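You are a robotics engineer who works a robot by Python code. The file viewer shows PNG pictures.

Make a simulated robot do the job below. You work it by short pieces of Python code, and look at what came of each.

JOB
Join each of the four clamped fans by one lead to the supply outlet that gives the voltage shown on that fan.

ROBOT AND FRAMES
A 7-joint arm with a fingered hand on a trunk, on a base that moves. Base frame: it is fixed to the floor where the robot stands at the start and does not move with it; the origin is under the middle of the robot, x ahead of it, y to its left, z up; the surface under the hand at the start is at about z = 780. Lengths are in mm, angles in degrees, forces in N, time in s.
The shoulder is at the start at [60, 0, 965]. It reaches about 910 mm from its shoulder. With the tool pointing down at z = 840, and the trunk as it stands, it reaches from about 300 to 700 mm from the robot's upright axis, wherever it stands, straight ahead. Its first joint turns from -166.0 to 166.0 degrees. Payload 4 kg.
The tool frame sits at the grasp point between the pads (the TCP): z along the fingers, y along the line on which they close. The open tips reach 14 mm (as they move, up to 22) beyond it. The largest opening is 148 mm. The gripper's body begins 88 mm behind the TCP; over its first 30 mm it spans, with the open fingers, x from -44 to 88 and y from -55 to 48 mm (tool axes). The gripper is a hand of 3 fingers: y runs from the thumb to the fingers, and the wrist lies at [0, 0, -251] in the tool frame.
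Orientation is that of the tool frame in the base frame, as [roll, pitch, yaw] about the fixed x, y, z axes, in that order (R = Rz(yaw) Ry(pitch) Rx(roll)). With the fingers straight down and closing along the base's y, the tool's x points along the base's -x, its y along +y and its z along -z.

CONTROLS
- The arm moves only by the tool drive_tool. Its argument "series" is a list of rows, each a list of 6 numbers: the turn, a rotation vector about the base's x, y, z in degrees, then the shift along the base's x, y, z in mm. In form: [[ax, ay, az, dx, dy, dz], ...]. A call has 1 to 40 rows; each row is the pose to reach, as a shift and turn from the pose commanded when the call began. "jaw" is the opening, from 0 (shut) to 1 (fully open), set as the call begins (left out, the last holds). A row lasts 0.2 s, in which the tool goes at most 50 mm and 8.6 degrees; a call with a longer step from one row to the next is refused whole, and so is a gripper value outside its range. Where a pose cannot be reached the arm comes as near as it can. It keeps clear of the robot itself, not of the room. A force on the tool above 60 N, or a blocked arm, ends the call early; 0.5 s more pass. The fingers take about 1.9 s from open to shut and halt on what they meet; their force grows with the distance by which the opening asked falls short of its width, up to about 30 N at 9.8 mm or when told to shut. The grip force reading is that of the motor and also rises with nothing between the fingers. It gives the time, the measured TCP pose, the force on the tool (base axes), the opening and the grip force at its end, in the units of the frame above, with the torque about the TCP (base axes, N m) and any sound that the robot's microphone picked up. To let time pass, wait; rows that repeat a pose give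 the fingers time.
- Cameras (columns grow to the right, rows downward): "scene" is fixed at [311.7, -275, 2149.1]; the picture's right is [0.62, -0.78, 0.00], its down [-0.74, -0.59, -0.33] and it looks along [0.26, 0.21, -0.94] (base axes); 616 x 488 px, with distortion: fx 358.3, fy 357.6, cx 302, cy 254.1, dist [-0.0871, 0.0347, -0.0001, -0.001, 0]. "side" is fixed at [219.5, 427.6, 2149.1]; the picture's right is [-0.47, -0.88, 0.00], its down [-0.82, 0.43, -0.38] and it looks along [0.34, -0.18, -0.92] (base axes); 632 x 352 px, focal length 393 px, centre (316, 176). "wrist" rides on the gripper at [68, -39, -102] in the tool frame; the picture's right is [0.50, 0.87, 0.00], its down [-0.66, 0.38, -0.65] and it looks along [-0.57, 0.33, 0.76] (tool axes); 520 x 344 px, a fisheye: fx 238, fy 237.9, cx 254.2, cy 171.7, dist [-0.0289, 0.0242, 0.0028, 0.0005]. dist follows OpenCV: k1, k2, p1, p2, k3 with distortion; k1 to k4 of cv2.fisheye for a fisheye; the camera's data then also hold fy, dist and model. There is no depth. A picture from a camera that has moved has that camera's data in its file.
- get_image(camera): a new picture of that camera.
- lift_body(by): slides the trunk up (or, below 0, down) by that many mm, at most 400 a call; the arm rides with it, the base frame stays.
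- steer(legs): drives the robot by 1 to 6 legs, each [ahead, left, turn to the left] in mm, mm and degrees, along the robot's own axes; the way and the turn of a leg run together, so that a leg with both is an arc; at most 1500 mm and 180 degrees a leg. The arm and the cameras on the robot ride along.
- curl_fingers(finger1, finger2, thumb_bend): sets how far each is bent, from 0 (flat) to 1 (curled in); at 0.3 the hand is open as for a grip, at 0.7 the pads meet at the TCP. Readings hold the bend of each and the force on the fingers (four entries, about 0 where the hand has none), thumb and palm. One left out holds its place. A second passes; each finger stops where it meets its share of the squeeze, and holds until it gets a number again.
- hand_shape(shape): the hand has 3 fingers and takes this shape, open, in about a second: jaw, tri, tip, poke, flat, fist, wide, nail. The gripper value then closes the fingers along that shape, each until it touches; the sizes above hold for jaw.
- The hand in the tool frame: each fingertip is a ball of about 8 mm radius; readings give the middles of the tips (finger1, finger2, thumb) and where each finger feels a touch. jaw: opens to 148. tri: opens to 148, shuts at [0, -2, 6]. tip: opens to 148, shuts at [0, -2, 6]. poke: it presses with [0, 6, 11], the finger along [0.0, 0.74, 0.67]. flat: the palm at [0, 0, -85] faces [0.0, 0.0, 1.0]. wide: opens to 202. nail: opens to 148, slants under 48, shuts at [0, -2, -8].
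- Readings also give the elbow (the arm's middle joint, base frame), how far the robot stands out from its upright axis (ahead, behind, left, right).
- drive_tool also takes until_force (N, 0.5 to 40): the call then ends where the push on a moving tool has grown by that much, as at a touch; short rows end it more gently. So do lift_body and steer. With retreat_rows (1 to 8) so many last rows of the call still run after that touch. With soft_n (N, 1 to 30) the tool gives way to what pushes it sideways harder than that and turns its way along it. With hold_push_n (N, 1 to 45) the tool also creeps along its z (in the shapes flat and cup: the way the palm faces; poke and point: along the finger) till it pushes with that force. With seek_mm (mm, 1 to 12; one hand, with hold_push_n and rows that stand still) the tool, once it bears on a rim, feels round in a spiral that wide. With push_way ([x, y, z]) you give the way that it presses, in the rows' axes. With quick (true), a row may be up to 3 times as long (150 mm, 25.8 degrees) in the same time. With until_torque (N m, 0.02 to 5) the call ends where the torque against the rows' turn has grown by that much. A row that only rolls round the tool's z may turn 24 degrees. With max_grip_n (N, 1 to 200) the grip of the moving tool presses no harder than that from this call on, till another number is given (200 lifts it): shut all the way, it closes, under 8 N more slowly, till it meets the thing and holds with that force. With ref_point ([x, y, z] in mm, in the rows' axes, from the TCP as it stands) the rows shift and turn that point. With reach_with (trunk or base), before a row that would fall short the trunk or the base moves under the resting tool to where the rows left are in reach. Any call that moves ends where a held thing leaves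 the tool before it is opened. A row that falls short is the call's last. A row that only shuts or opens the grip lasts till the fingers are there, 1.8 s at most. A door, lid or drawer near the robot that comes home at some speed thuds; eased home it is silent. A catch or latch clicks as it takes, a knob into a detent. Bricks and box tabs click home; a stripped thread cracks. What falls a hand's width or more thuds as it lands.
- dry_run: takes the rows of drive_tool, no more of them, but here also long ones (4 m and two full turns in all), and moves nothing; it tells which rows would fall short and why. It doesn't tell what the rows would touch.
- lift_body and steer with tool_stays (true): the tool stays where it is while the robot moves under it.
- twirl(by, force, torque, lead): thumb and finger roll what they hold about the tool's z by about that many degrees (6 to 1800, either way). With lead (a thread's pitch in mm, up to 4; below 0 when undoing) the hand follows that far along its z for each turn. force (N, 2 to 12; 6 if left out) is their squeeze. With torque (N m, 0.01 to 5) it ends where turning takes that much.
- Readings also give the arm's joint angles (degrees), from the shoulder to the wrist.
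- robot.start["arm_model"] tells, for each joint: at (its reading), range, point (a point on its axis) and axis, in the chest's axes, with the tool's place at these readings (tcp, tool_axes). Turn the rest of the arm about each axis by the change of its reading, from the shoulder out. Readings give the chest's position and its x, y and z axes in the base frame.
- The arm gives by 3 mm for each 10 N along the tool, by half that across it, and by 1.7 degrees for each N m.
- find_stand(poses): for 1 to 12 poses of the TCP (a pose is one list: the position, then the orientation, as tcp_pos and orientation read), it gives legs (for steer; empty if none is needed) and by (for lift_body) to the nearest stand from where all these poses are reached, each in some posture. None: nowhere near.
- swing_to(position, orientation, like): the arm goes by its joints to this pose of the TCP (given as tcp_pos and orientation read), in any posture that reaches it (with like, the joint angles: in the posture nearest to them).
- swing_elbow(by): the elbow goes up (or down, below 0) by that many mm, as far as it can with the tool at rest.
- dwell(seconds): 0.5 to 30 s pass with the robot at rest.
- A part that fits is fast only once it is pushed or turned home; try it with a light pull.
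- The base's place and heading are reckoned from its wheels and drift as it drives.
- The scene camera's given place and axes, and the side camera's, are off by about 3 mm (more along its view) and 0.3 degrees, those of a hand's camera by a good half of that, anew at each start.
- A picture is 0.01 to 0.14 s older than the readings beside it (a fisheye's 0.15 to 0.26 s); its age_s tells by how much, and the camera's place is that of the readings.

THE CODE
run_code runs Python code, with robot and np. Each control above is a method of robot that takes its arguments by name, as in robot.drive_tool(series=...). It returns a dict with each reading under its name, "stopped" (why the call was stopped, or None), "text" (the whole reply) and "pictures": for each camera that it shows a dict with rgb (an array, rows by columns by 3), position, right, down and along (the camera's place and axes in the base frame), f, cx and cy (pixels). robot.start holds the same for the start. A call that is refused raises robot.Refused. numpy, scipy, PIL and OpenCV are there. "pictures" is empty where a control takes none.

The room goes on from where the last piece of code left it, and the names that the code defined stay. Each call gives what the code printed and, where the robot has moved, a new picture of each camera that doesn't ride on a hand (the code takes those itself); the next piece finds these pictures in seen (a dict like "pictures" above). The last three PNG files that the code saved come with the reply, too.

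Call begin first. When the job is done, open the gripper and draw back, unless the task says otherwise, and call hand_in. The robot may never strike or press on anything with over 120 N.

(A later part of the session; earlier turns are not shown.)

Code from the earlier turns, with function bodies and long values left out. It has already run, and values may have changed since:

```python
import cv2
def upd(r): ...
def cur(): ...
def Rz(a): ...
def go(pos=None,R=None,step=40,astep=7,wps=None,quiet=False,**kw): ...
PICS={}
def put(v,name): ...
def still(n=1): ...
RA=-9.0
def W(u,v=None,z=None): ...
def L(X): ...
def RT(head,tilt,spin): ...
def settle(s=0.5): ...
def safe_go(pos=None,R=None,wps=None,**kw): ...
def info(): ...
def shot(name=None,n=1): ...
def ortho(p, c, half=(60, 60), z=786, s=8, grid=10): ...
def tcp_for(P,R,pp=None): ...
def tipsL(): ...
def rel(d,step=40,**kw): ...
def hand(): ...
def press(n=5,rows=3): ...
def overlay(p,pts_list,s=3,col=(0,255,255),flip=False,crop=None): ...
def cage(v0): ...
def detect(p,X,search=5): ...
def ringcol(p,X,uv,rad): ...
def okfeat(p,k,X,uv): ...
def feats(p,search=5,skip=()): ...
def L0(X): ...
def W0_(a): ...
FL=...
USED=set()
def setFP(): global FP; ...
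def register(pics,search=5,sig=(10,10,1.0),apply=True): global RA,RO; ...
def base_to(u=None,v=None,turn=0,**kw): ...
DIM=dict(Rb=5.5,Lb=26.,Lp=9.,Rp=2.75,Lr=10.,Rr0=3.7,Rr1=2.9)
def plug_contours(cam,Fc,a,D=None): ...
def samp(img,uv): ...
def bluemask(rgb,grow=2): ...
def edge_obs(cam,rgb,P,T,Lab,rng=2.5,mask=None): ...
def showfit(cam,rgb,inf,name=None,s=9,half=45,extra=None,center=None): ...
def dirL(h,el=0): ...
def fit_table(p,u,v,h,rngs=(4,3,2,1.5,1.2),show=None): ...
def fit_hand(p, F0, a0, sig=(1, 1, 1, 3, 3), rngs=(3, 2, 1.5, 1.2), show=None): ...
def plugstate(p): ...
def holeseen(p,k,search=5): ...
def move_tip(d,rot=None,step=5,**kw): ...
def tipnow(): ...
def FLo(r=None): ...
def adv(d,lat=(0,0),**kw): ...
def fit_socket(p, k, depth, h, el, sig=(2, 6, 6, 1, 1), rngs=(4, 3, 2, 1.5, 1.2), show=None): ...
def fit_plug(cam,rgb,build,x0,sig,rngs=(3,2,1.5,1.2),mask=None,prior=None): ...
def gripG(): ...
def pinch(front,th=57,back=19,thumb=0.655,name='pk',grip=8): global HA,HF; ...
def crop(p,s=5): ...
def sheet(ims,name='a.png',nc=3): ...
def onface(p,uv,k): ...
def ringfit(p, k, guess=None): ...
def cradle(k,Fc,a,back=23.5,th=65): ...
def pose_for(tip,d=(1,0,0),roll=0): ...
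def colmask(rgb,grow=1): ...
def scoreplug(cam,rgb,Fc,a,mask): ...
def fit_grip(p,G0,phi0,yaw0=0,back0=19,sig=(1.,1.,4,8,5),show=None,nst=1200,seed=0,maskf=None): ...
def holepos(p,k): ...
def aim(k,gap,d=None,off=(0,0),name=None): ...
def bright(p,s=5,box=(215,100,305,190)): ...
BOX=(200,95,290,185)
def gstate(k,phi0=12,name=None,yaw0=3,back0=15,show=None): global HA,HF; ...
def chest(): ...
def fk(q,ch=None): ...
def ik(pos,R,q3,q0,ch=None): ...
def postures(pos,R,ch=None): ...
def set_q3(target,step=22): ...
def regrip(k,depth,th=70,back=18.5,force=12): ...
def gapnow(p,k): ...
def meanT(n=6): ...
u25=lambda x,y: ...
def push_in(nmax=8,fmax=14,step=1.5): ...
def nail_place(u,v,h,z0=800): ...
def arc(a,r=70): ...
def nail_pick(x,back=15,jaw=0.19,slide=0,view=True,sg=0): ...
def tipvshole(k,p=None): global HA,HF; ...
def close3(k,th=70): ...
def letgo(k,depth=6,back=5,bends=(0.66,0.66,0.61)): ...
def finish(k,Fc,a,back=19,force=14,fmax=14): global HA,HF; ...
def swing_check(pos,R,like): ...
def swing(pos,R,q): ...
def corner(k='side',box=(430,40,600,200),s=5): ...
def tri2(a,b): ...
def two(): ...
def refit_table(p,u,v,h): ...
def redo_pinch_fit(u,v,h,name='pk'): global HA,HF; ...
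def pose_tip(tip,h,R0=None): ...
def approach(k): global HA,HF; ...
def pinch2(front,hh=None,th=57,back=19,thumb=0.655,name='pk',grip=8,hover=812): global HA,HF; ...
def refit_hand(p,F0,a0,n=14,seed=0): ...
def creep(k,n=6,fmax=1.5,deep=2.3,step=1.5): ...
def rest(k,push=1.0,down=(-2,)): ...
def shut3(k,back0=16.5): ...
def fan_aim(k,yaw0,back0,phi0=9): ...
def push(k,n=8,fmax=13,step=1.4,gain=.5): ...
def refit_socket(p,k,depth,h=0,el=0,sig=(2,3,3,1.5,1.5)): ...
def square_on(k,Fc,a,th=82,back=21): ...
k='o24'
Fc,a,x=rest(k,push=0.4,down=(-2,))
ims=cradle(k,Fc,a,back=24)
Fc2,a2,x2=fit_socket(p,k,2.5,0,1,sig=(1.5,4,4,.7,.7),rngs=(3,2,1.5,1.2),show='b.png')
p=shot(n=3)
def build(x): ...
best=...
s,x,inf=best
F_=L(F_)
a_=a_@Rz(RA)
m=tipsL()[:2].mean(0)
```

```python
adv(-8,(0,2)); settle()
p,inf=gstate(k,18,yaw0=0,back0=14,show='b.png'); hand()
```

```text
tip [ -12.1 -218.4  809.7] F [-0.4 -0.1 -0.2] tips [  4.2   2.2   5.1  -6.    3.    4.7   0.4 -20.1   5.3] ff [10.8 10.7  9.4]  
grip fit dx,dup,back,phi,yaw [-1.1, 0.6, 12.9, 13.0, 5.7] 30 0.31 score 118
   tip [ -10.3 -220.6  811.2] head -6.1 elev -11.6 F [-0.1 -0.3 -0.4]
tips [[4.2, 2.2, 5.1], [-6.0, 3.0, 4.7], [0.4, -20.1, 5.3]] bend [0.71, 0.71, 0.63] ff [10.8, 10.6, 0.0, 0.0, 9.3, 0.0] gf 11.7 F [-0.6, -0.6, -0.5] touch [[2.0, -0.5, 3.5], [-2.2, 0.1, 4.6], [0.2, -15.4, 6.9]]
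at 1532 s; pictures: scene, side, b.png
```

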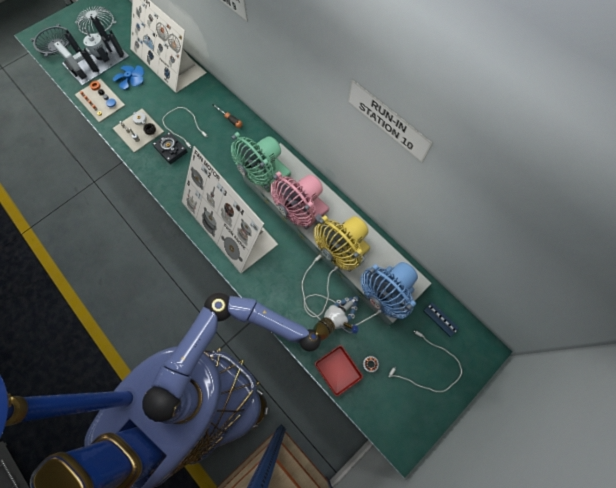

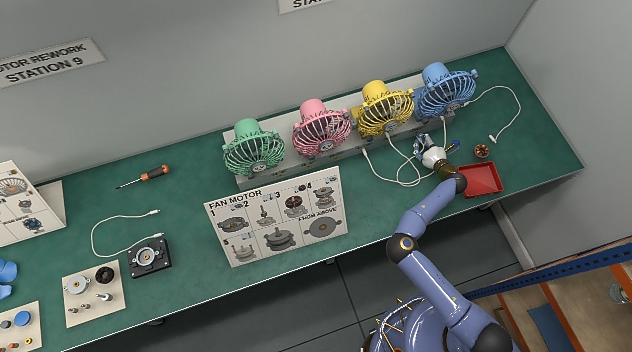

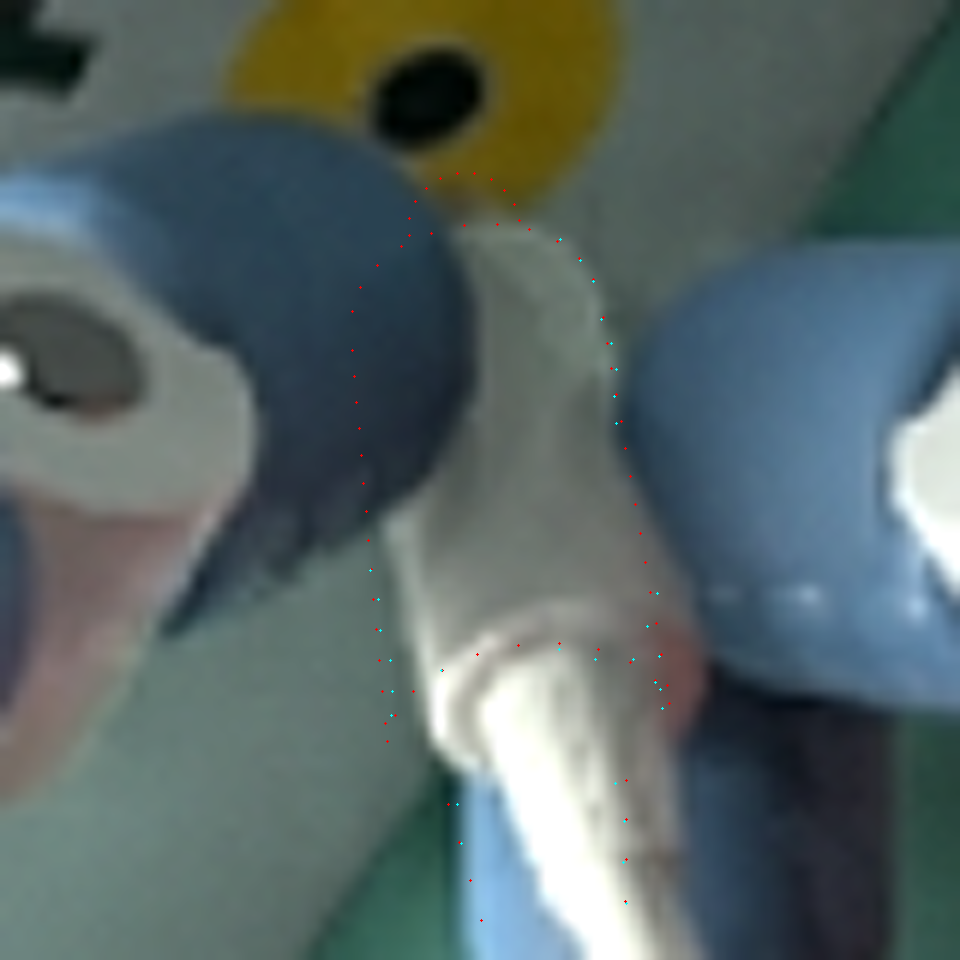

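```python
print(gripG())
HF,HA,inf=fit_grip(p,gripG()+[0,1.5,0],20,yaw0=0,back0=14,sig=(1.5,2,2.5,6,5),show='b.png',nst=1500); print(plugstate(p))
```

```text
[-0.3 -8.2  5.1]
grip fit dx,dup,back,phi,yaw [-2.0, 0.3, 12.3, 12.9, -1.6] 32 0.29 score 125
(array([ -11.5, -216.9,  809.5]), array([ 1. ,  0. , -0.2]))
at 1532 s; pictures: b.png
```

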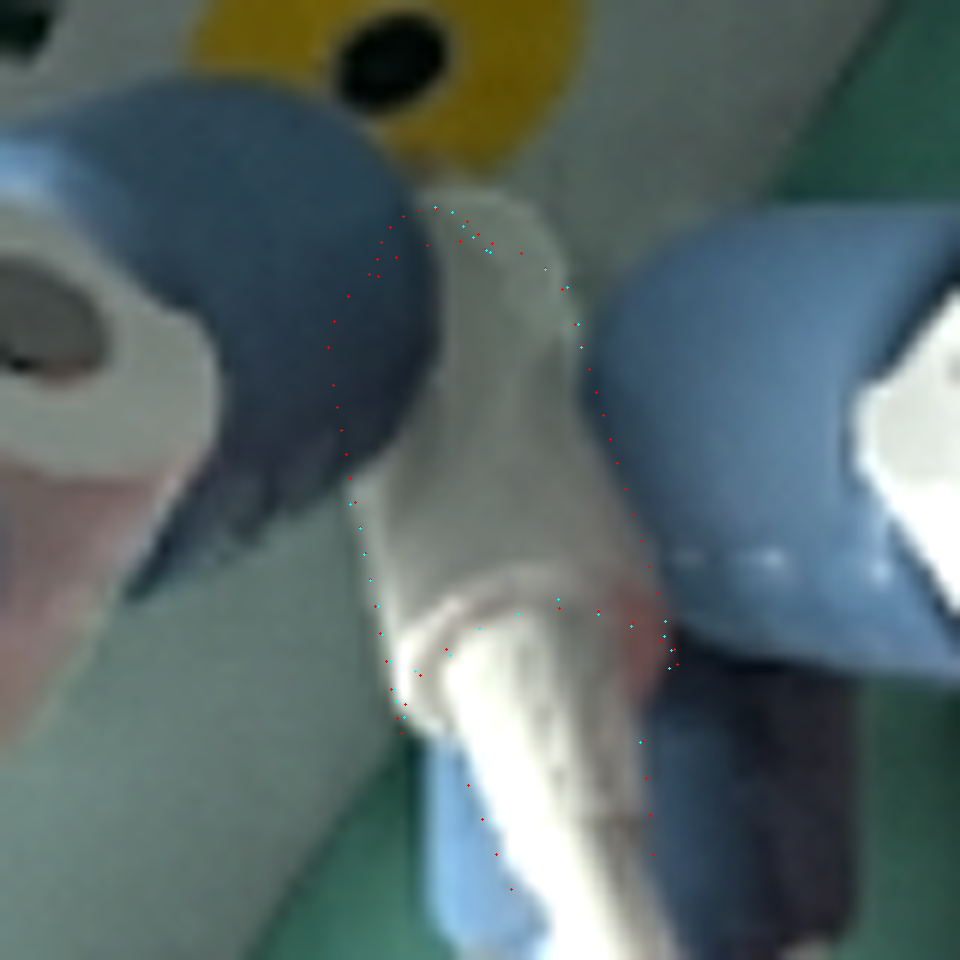

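```python
HF,HA,inf=fit_grip(p,gripG()+[-.5,0.5,0],13,yaw0=-1,back0=15.5,sig=(1,1,1,3,3),show='b.png',nst=800); print(plugstate(p))
```

```text
grip fit dx,dup,back,phi,yaw [-0.7, -0.2, 14.8, 14.8, 0.7] 25 0.15 score 125
(array([  -8.5, -218.7,  810.3]), array([ 1. , -0. , -0.2]))
at 1532 s; pictures: b.png
```

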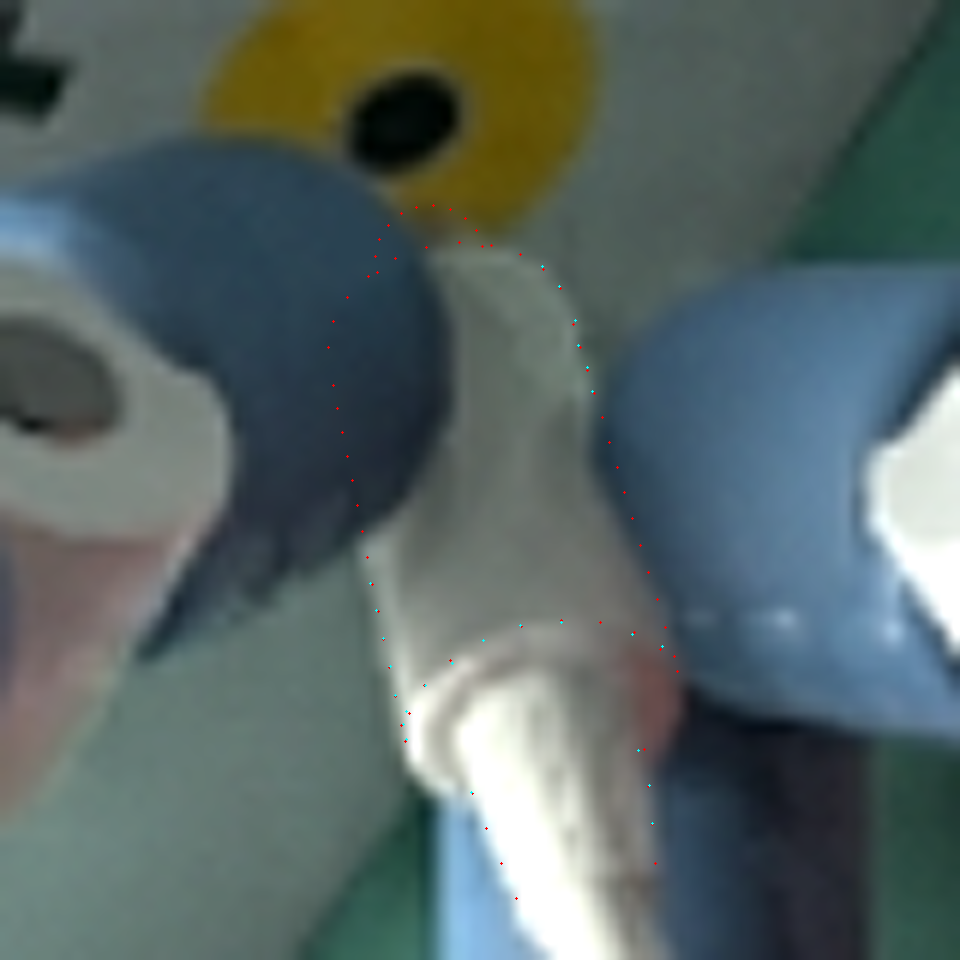

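```python
move_tip([0,0,0],rot=[0,-7,0.7]); settle(); print(plugstate(shot()))
aim(k,4); p=shot(n=3); i1=bright(p,s=6,box=BOX); print(plugstate(p),holepos(p,k))
for i in range(5):
    adv(1.4)
    if -FLo()[0]>1.8 or tipnow()[0]>2.2: break
p=shot(n=3); put(np.hstack([i1,bright(p,s=6,box=BOX)]),'a.png'); hand(); info()
```

```text
(array([  -9.6, -220.3,  810.1]), array([ 1. , -0. , -0.1]))
tip [  -9.6 -220.3  810.1] dir [99.8 -0.6 -5.5] hole [   0.  -221.   809.1] move [ 5.6 -0.7 -1. ] rot [0. 0. 0.]
(array([  -4.5, -222.4,  810.2]), array([ 1. , -0. , -0.1])) [   0.  -221.9  808.7]
tip [  -2.3 -221.8  809.9] F [ 0.2  0.  -0.3] tips [  4.2   2.2   5.1  -6.    3.    4.7   0.4 -20.1   5.3] ff [11.  10.8  9.6]  
tip [   0.3 -221.   809.1] F [-0.   0.5 -0.3] tips [  4.2   2.2   5.1  -6.    3.    4.7   0.4 -20.1   5.3] ff [11.  10.9  9. ]  
tip [  -1.2 -221.5  809.6] F [-0.5  1.4  0.1] tips [  4.2   2.2   5.1  -6.    3.    4.7   0.4 -20.1   5.3] ff [11.2 11.1  8.7]  
tip [   0.2 -220.9  809.5] F [-2.3  0.4 -1. ] tips [  4.2   2.2   5.1  -6.    3.    4.7   0.5 -19.4   5. ] ff [11.8 11.7  8.5]  
tips [[4.2, 2.2, 5.1], [-6.0, 3.0, 4.7], [0.5, -19.4, 5.0]] bend [0.71, 0.71, 0.63] ff [11.8, 11.7, 0.1, 0.0, 8.5, 0.0] gf 12.2 F [-1.8, 0.3, -0.8] touch [[-0.3, -0.3, 4.1], [-1.3, -0.3, 3.7], [-0.4, -13.6, 6.2]]
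L tcp [ -31.3 -222.3  805.3] elbow [-420.2   55.3  961.8] wrist [-270.  -224.   882.9] q [-16.2, 93.3, -76.5, 92.1, -10.1, -65.7, -96.6] base [-73.2, 13.3, -0.3]
at 1544 s; pictures: scene, side, a.png
```

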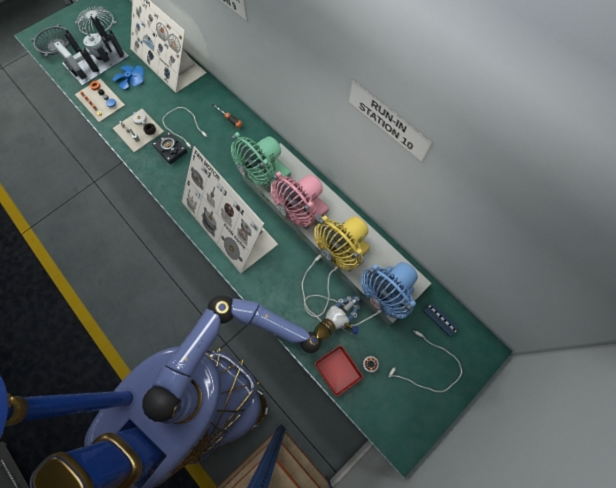

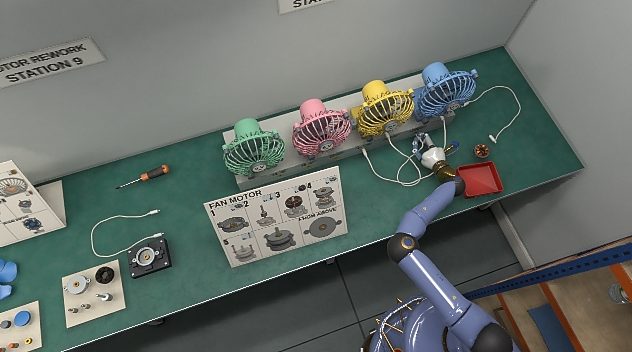

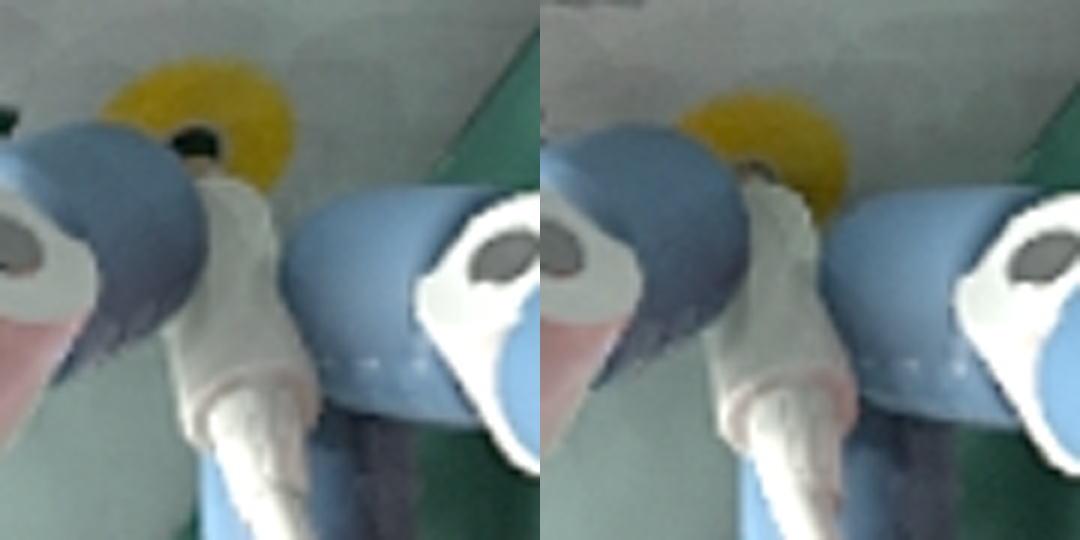

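```python
for i in range(8):
    F=FLo(); r=adv(1.2,(np.clip(F[1]*.4,-.6,.6),np.clip(F[2]*.5-.5,-1.3,.5)))
    if 'snap' in r['text'] or -FLo()[0]>10: break
p=shot(n=3); put(bright(p,s=7,box=BOX),'a.png'); hand(); info(); print(tipsL())
```

```text
tip [   2.  -220.8  810.5] F [-3.   0.5 -0.1] tips [  4.2   2.2   5.1  -6.    3.    4.7   0.5 -19.4   5. ] ff [11.9 11.7 10. ]  
tip [   1.7 -221.4  809.2] F [-3.4  0.2  1. ] tips [  4.2   2.2   5.1  -6.    3.    4.7   0.5 -19.4   5. ] ff [11.9 11.6 11.2]  
tip [   2.  -221.   809.1] F [-4.5  0.1  1.7] tips [  4.2   2.2   5.1  -6.    3.    4.7   0.5 -19.4   5. ] ff [12.  11.8 11.6]  
tip [   2.6 -220.4  809.7] F [-6.1 -0.   0.4] tips [  4.2   2.2   5.1  -4.6   3.    5.2   0.5 -19.4   5. ] ff [12.5 12.2 10.7]  
tip [   5.4 -220.3  808.3] F [-8.1 -0.2  0.9] tips [  4.2   2.2   5.1  -4.6   3.    5.2   0.5 -19.4   5. ] ff [13.  12.7 11.2]  
tip [   5.8 -220.4  808.5] F [-8.6 -0.3  0.5] tips [  4.2   2.2   5.1  -4.6   3.    5.2   0.5 -19.4   5. ] ff [13.3 13.  11.3]  
tip [   6.3 -221.5  809.9] F [-10.2   0.2   0.5] tips [  4.3   2.4   5.3  -4.6   3.    5.2   0.5 -19.4   5. ] ff [13.6 13.4 11.6]  
tips [[4.3, 2.4, 5.3], [-4.6, 3.0, 5.2], [0.5, -19.4, 5.0]] bend [0.71, 0.71, 0.63] ff [13.6, 13.4, 0.0, 0.1, 11.6, 0.0] gf 12.0 F [-8.8, 2.0, 1.1] touch [[0.1, 0.1, 3.6], [-1.9, -0.5, 3.9], [-0.4, -14.2, 6.1]]
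L tcp [ -25.1 -222.8  805.6] elbow [-421.    49.8  959.8] wrist [-264.1 -224.6  882.3] q [-15.6, 93.5, -76.4, 90.7, -9.9, -64.8, -96.6] base [-73.2, 13.3, -0.3]
[[ -20.8 -227.1  801.7]
 [ -21.1 -218.2  801.2]
 [ -14.5 -223.3  822.5]]
at 1550 s; pictures: scene, side, a.png
```

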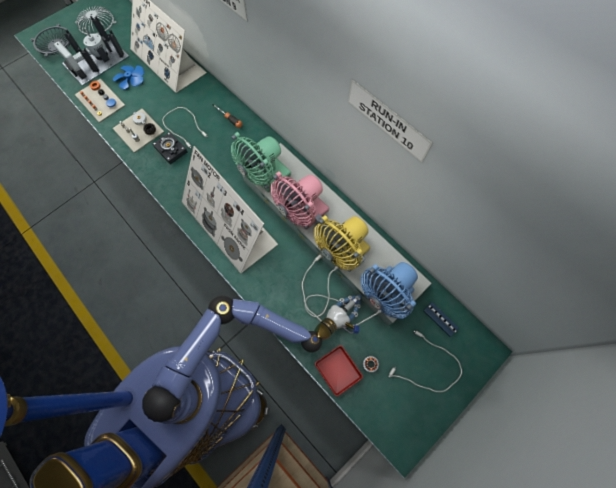

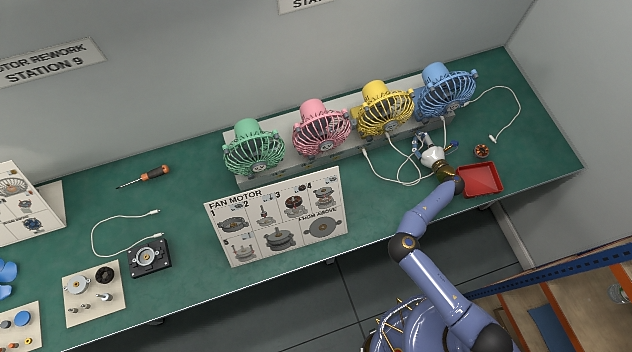

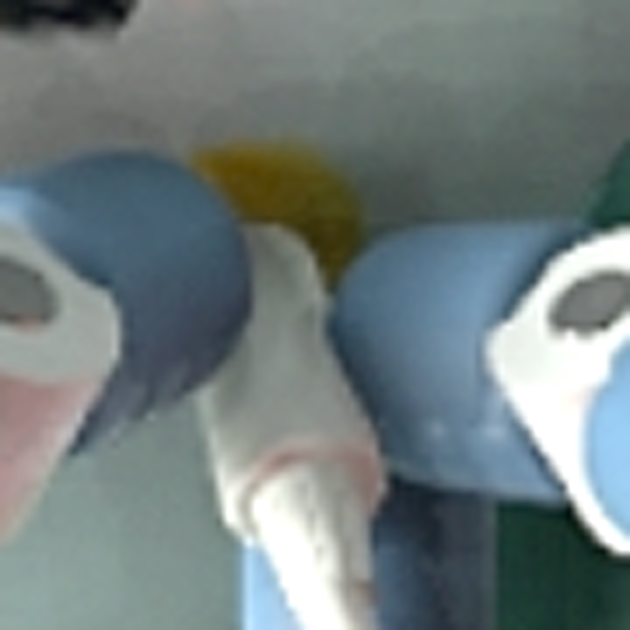

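```python
sn=push(k,n=4,fmax=13,step=1.2,gain=.4)
p=shot(n=3); put(bright(p,s=7,box=BOX),'a.png'); hand(); print(tipsL())
```

```text
tip [   9.7 -220.6  810.1] F [-8.2 -0.2  1.1] tips [  4.3   2.4   5.3  -4.6   3.    5.2   0.5 -19.4   5. ] ff [13.6 13.5 12.2]  
tip [   9.8 -221.7  808. ] F [-8.3  0.3  1.2] tips [  4.3   2.4   5.3  -4.6   3.    5.2   0.5 -19.4   5. ] ff [13.6 13.6 13. ]  ['heard: snap']
SNAPPED [ -17.3 -227.3  799.8  -17.7 -218.4  799.3  -11.  -223.6  820.6] [[-0.5, 0.5, 4.0], [-1.6, 1.4, 3.7], [0.1, -14.1, 5.7]]
tips [[4.3, 2.4, 5.3], [-4.6, 3.0, 5.2], [0.5, -19.4, 5.0]] bend [0.71, 0.71, 0.63] ff [13.6, 13.6, 0.1, 0.0, 13.0, 0.0] gf 12.4 F [-8.1, 1.3, 1.4] touch [[-0.5, 0.5, 4.0], [-1.6, 1.4, 3.7], [0.1, -14.1, 5.7]]
[[ -17.3 -227.3  799.8]
 [ -17.7 -218.4  799.3]
 [ -11.  -223.6  820.6]]
at 1552 s; pictures: scene, side, a.png
```

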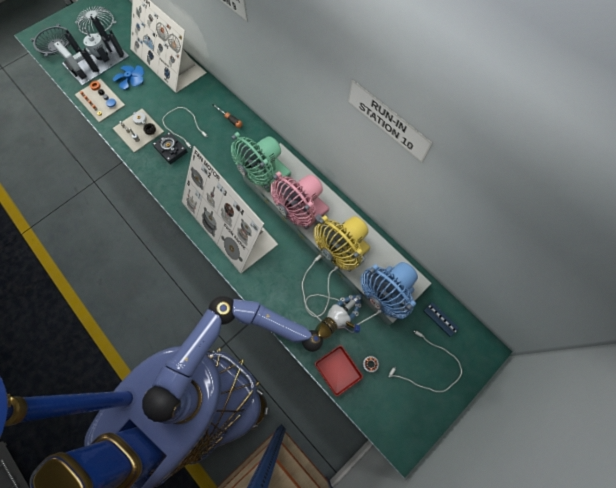

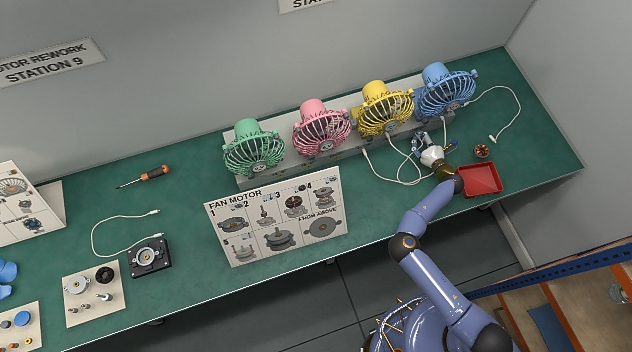

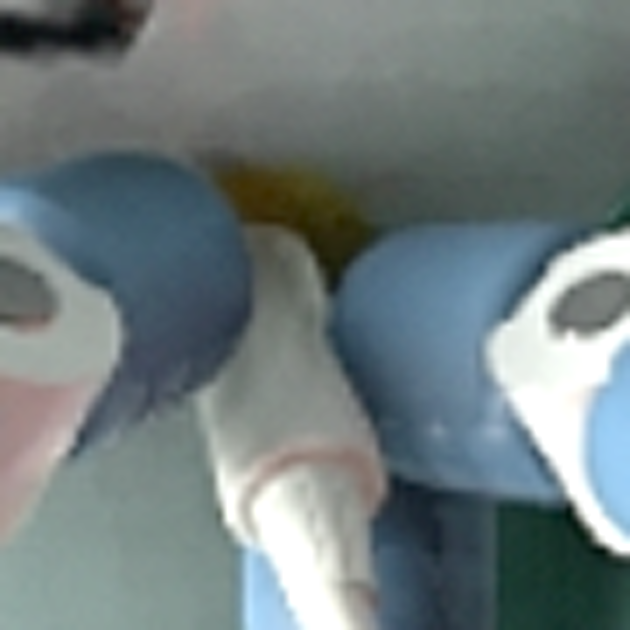

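```python
adv(1.2); Fc,a,x=letgo(k,9); print(Fc,a)
```

```text
tip [  10.3 -221.8  808.2] F [-11.8   0.5   1.6] tips [  4.3   2.4   5.3  -5.2   4.    4.2  -0.6 -18.6   4.1] ff [14.3 14.  15.9]  
tip [   8.8 -220.4  810.4] F [-4.9 -1.5 -0.4] tips [  4.3   2.4   5.3  -4.9   2.6   5.2   0.2 -18.4   4.5] ff [13.8 13.2 11.7]  
tip [   8.5 -220.4  810.3] F [-1.2 -0.9 -0.3] tips [  4.3   2.4   5.3  -4.9   2.6   5.2   0.2 -18.4   4.5] ff [13.  12.6 10.9]  
tips [[13.2, 7.1, 6.5], [-13.4, 6.1, 5.8], [0.5, -25.5, 6.3]] bend [0.66, 0.67, 0.61] ff [0.0, 0.1, 0.0, 0.0, 0.0, 0.1] gf 0.0 F [0.2, -0.6, 0.3] touch None
socket fit depth,head,elev,dv,dz [7.7, -1.2, 2.2, 0.6, 1.0] 49 0.19
[  -1.8 -220.4  809.1] [ 1. -0.  0.]
at 1557 s; pictures: scene, side, a.png
```

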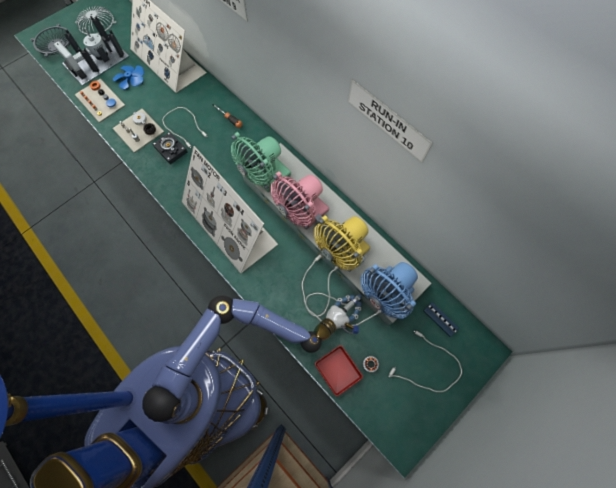

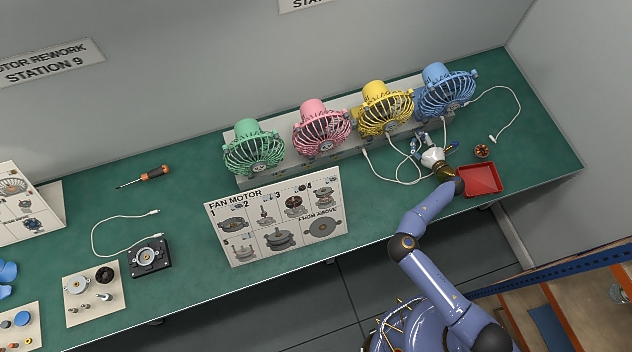

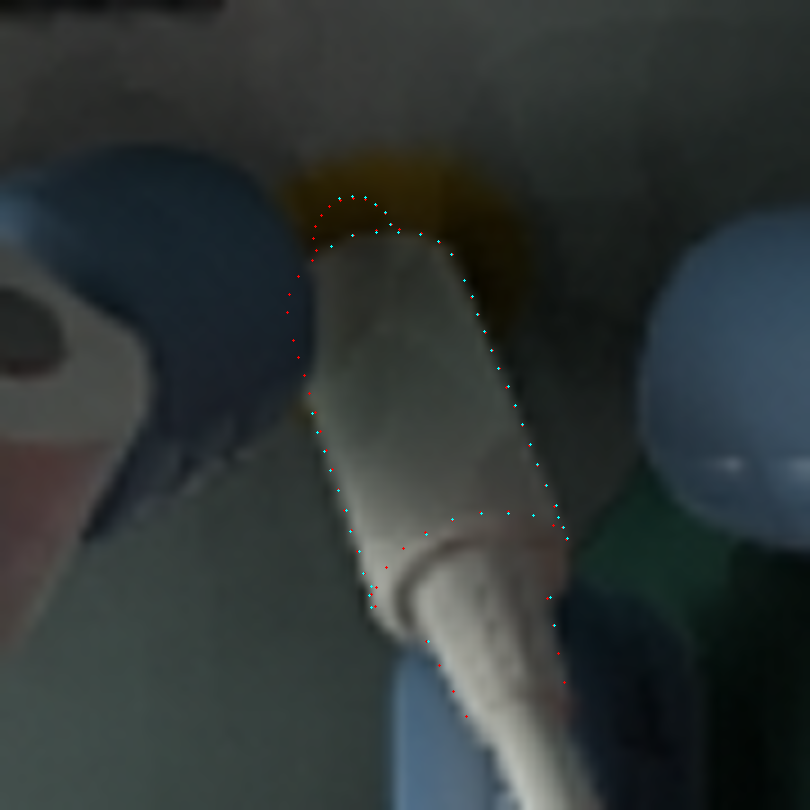

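```python
USED.add('o24')
rel([-12,0,4],step=4,quiet=True)
upd(robot.curl_fingers(finger1=0.57,finger2=0.57,thumb_bend=0.60)); upd(robot.curl_fingers(finger1=0.57,finger2=0.57)); hand()
rel([-20,0,12],step=5,quiet=True); settle(); p=shot(); i1=p['rgb']
safe_go(W(-100,-215,860),RT(0,60,-90),step=10,astep=4); settle(); p=shot(n=2)
put(cv2.resize(np.hstack([i1,p['rgb']]),None,fx=1.8,fy=1.8,interpolation=cv2.INTER_CUBIC),'a.png'); info()
```

```text
tips [[28.8, 16.9, 5.5], [-28.4, 16.4, 5.5], [0.5, -26.5, 5.8]] bend [0.56, 0.56, 0.6] ff [1.2, 0.0, 0.0, 0.0, 0.0, 0.0] gf 0.3 F [1.3, -0.6, 1.3] touch [[41.8, 33.0, -5.9], None, None]
t 1564.6 pos [595.2, -243.2, 862.5] ori [-119.7, 0.0, -98.8] F [0.4, -0.1, 0.8] w 37.6 gf 0.1 stop: None
L tcp [ -98.2 -214.6  862.4] elbow [-433.9   85.9 1016.5] wrist [-316.2 -215.2  986.8] q [-22.6, 83.3, -85.7, 107.0, -34.3, -74.2, -88.0] base [-73.2, 13.3, -0.3]
at 1565 s; pictures: scene, side, a.png
```

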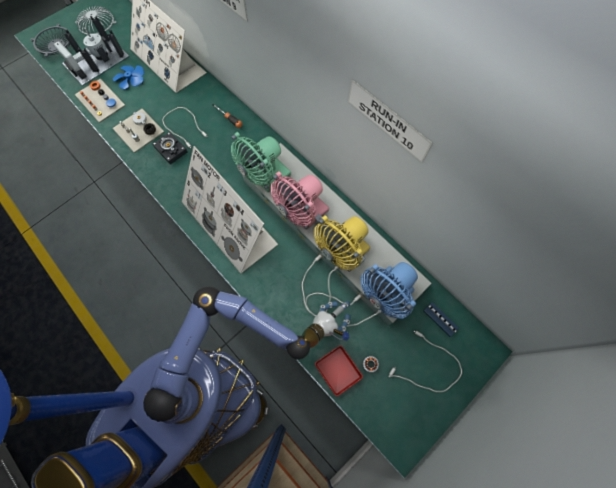

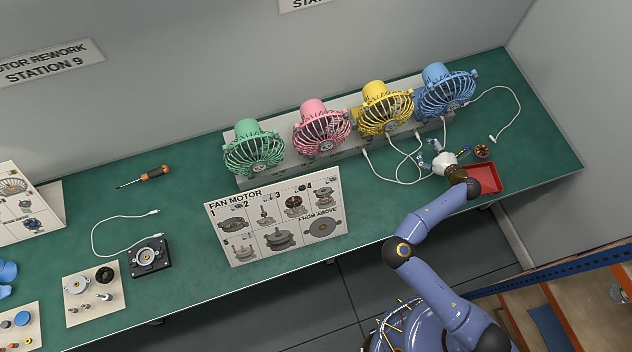

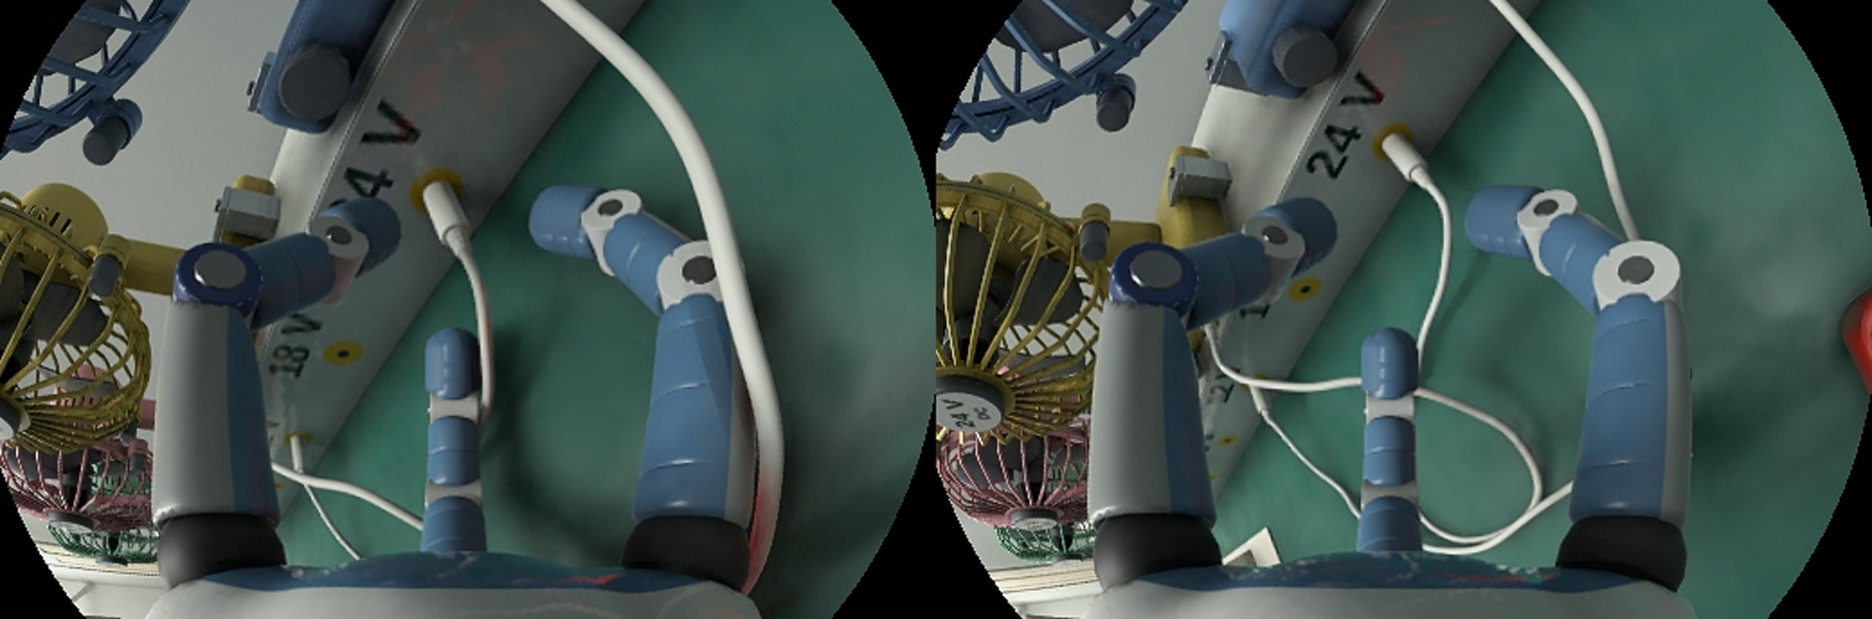

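```python
upd(robot.drive_tool(series=still(4),jaw=0.3,max_grip_n=8))
safe_go(wps=[(W(-160,-240,900),RT(0,40,-60)),(W(-230,-330,920),RT(-3,14,0))],step=20,astep=6); settle(); info()
p=shot('tray',n=2); put(ortho(p,(-190,-310),(170,200),z=813,s=2.6,grid=20),'a.png'); put(cv2.resize(p['rgb'],None,fx=2,fy=2,interpolation=cv2.INTER_CUBIC),'b.png')
put(ortho(seen['side'],(-170,-330),(180,260),z=800,s=2.2,grid=20),'c.png')
```

```text
t 1570.3 pos [445.8, -336.2, 917.8] ori [179.8, 14.0, 167.7] F [-0.5, -0.4, 0.3] w 45.1 gf 0.1 stop: None
L tcp [-231.7 -330.   917.9] elbow [-427.3  -36.6 1108.3] wrist [-292.8 -327.9 1161.3] q [-1.6, 68.3, -93.7, 79.7, -97.7, -92.1, 22.9] base [-73.2, 13.3, -0.3]
at 1571 s; pictures: scene, side, a.png, b.png, c.png
```

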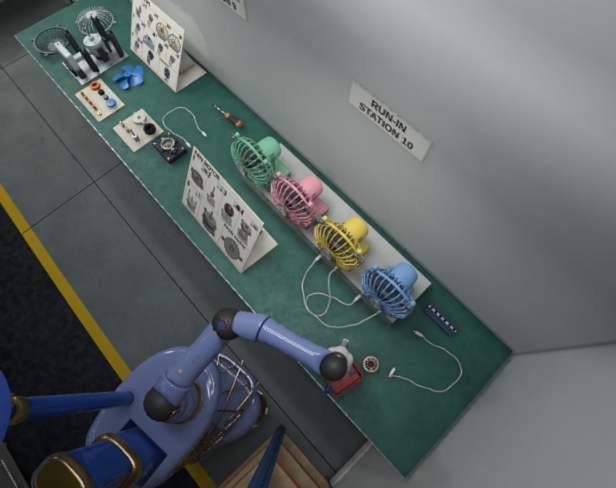

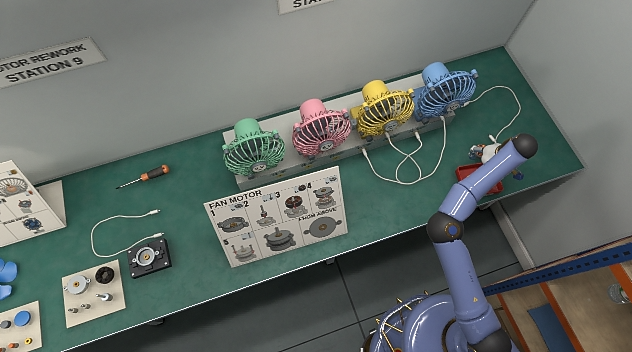

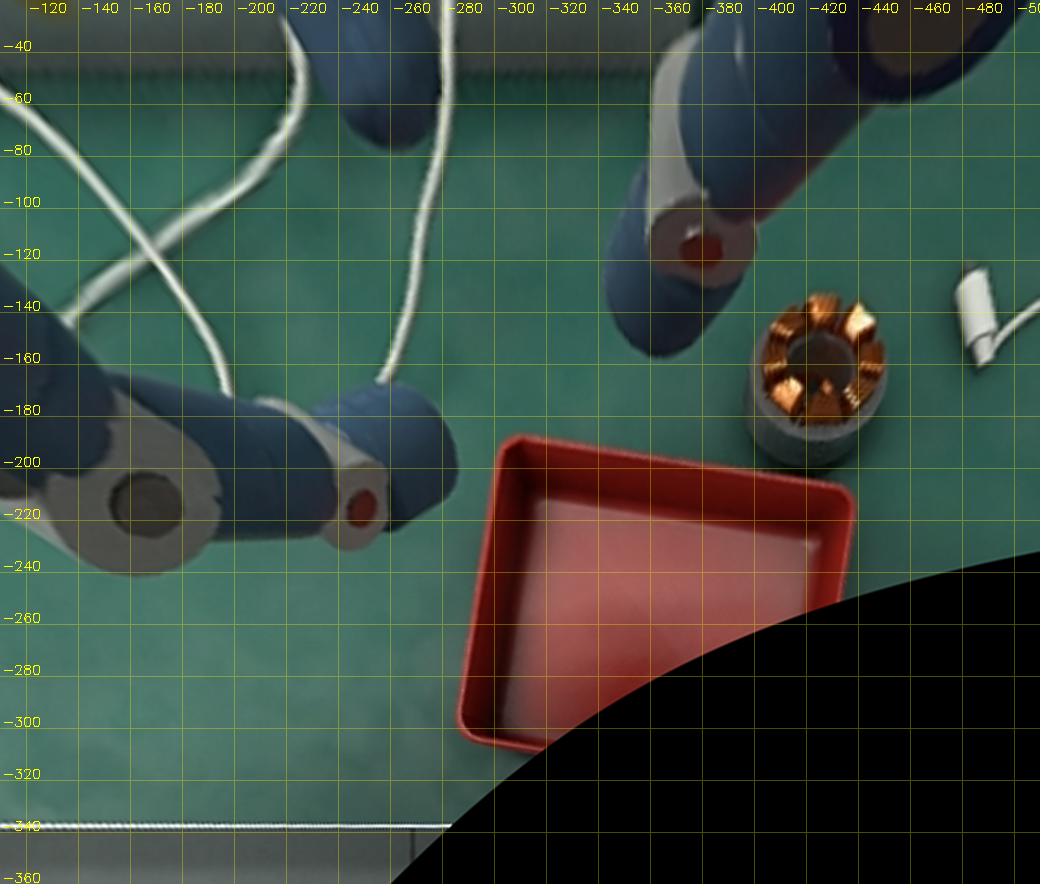

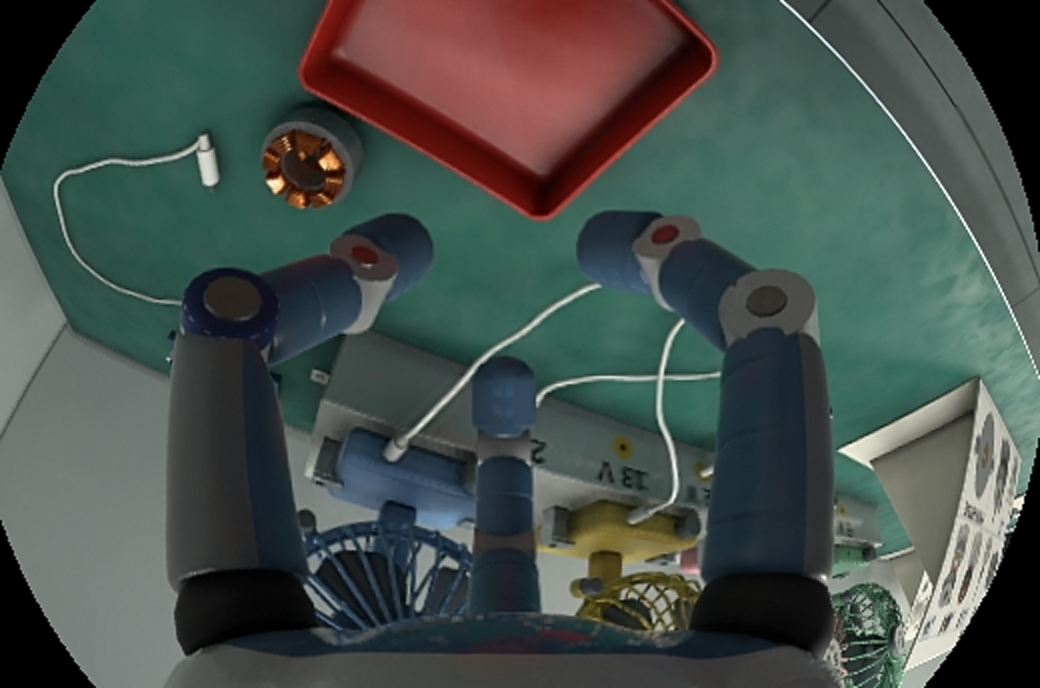

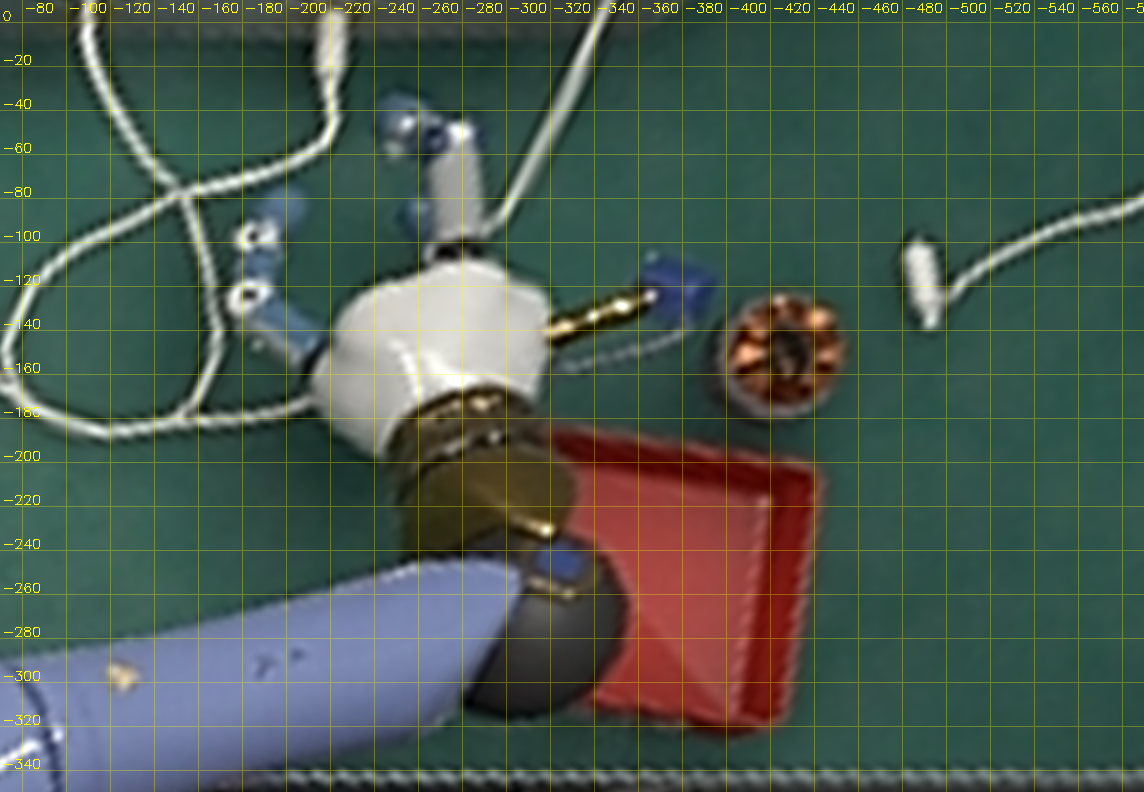

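```python
upd(robot.drive_tool(series=still(4),jaw=0.18,max_grip_n=7))
R=RT(-8.7,14,0)
safe_go(W(-270,-425,850),R,step=20,astep=5,quiet=True); settle(); p=shot(); i1=p['rgb']; print(tipsL())
r=go(W(-270,-425,811),R,step=4,until_force=2.5); settle(); p=shot(); hand()
put(cv2.resize(np.hstack([i1,p['rgb']]),None,fx=1.8,fy=1.8,interpolation=cv2.INTER_CUBIC),'a.png'); info()
```

```text
[[-282.2 -411.9  839.1]
 [-247.9 -416.9  849.7]
 [-270.2 -445.8  845. ]]
t 1577.3 pos [391.8, -425.7, 811.6] ori [179.7, 13.9, 162.1] F [-0.1, 0.1, 0.2] w 25.6 gf 0.1 stop: None
tips [[17.9, 10.0, 7.1], [-18.3, 10.2, 5.2], [0.0, -21.7, 5.8]] bend [0.63, 0.63, 0.63] ff [0.1, 0.0, 0.0, 0.1, 0.0, 0.0] gf 0.1 F [0.8, -0.5, -0.1] touch None
L tcp [-271.1 -426.7  811.7] elbow [-413.8 -104.2 1059.6] wrist [-330.9 -418.6 1055.3] q [10.6, 76.2, -85.4, 80.7, -90.9, -84.0, 16.4] base [-73.2, 13.3, -0.3]
at 1578 s; pictures: scene, side, a.png
```

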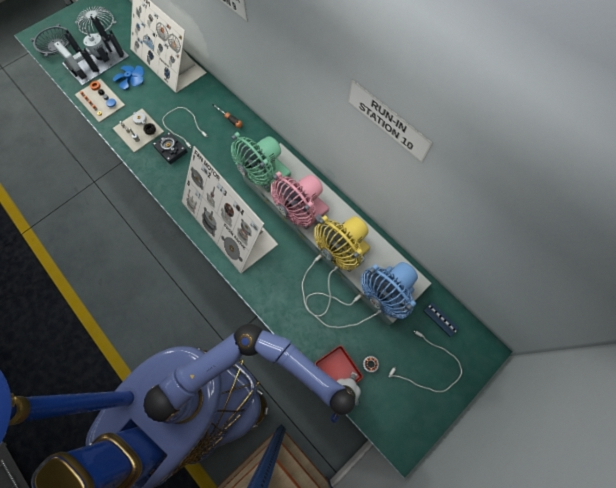

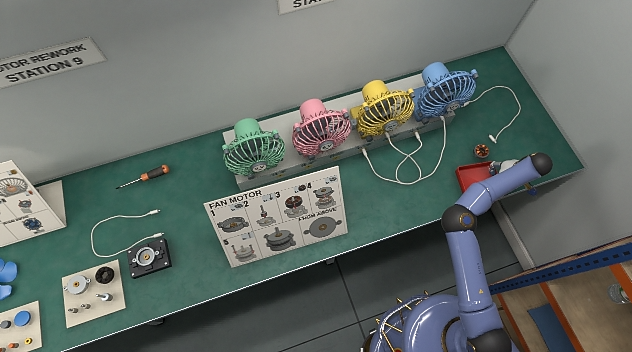

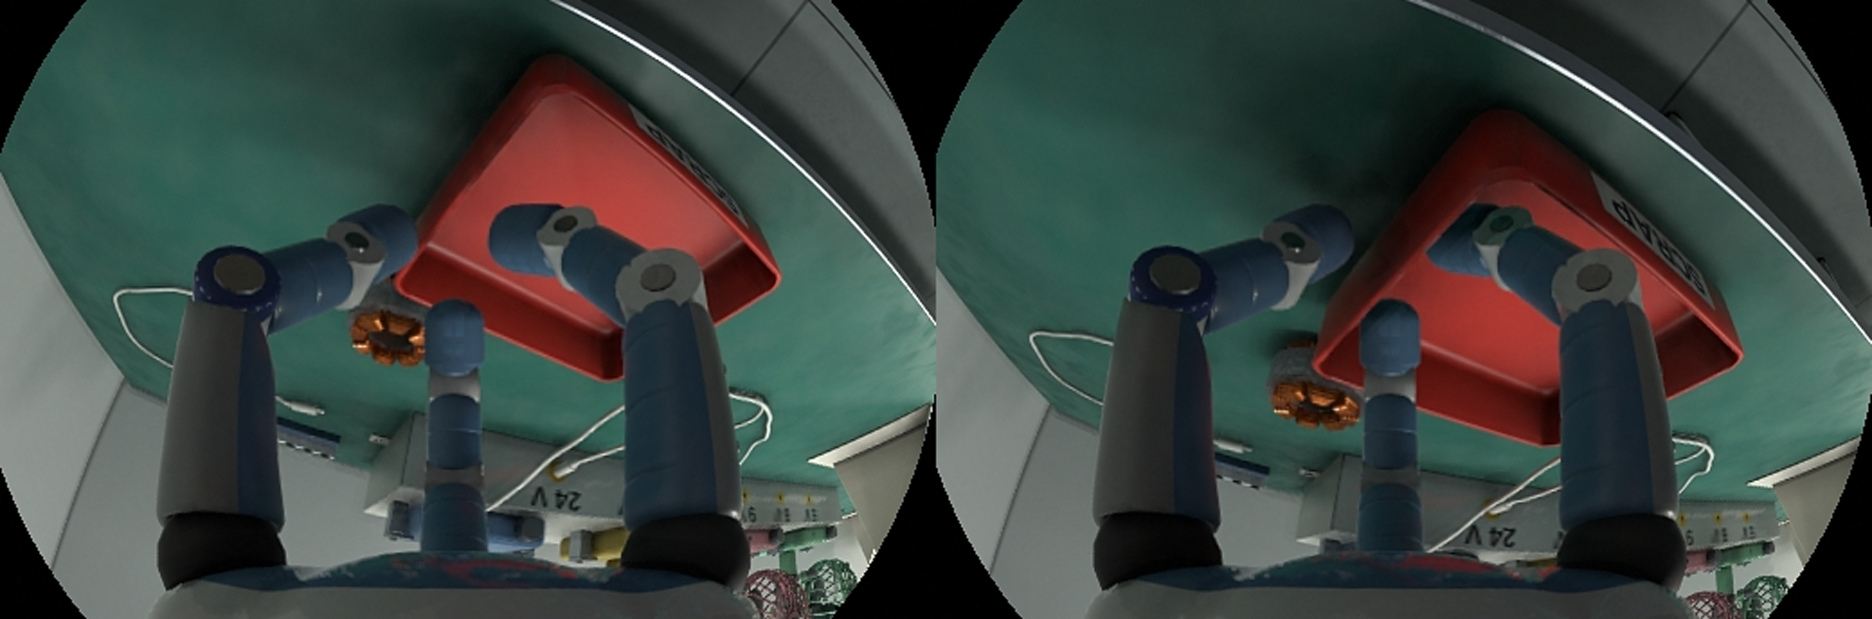

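```python
upd(robot.drive_tool(series=still(7),jaw=0,max_grip_n=7)); settle(); hand()
z0=L(cur()[0])[2]
r=go(wps=[(W(-268,-345,z0),RT(-5,14,0)),(W(-215,-325,z0),RT(-4,14,0))],step=6,astep=2,until_force=6); settle(); hand(); info()
p=shot(); put(cv2.resize(p['rgb'],None,fx=2,fy=2,interpolation=cv2.INTER_CUBIC),'a.png')
```

```text
tips [[6.4, 5.6, 5.2], [-6.6, 5.2, 5.6], [-0.7, -8.6, 5.8]] bend [0.7, 0.7, 0.7] ff [6.2, 6.5, 0.0, 0.0, 8.8, 0.0] gf 6.3 F [-0.1, -0.4, -0.3] touch [[4.8, 1.0, 5.0], [-3.8, 1.1, 5.4], [0.4, -4.4, 5.8]]
t 1586.4 pos [463.8, -332.5, 810.0] ori [-179.8, 14.1, 167.0] F [-0.3, 0.0, 0.6] w 1.9 gf 6.8 stop: None
tips [[7.5, 4.0, 4.7], [-5.0, 5.2, 4.6], [0.4, -10.6, 6.1]] bend [0.7, 0.7, 0.69] ff [5.4, 8.8, 0.0, 0.0, 10.3, 0.0] gf 6.7 F [-0.4, 0.1, 0.0] touch [[3.8, 0.0, 4.5], [-4.4, 1.6, 5.4], [1.6, -3.9, 6.1]]
L tcp [-214.6 -323.5  810. ] elbow [-413.2  -23.8 1056.4] wrist [-275.9 -318.3 1053.3] q [-3.4, 75.9, -86.1, 84.6, -91.3, -82.1, 21.3] base [-73.2, 13.3, -0.3]
at 1587 s; pictures: scene, side, a.png
```

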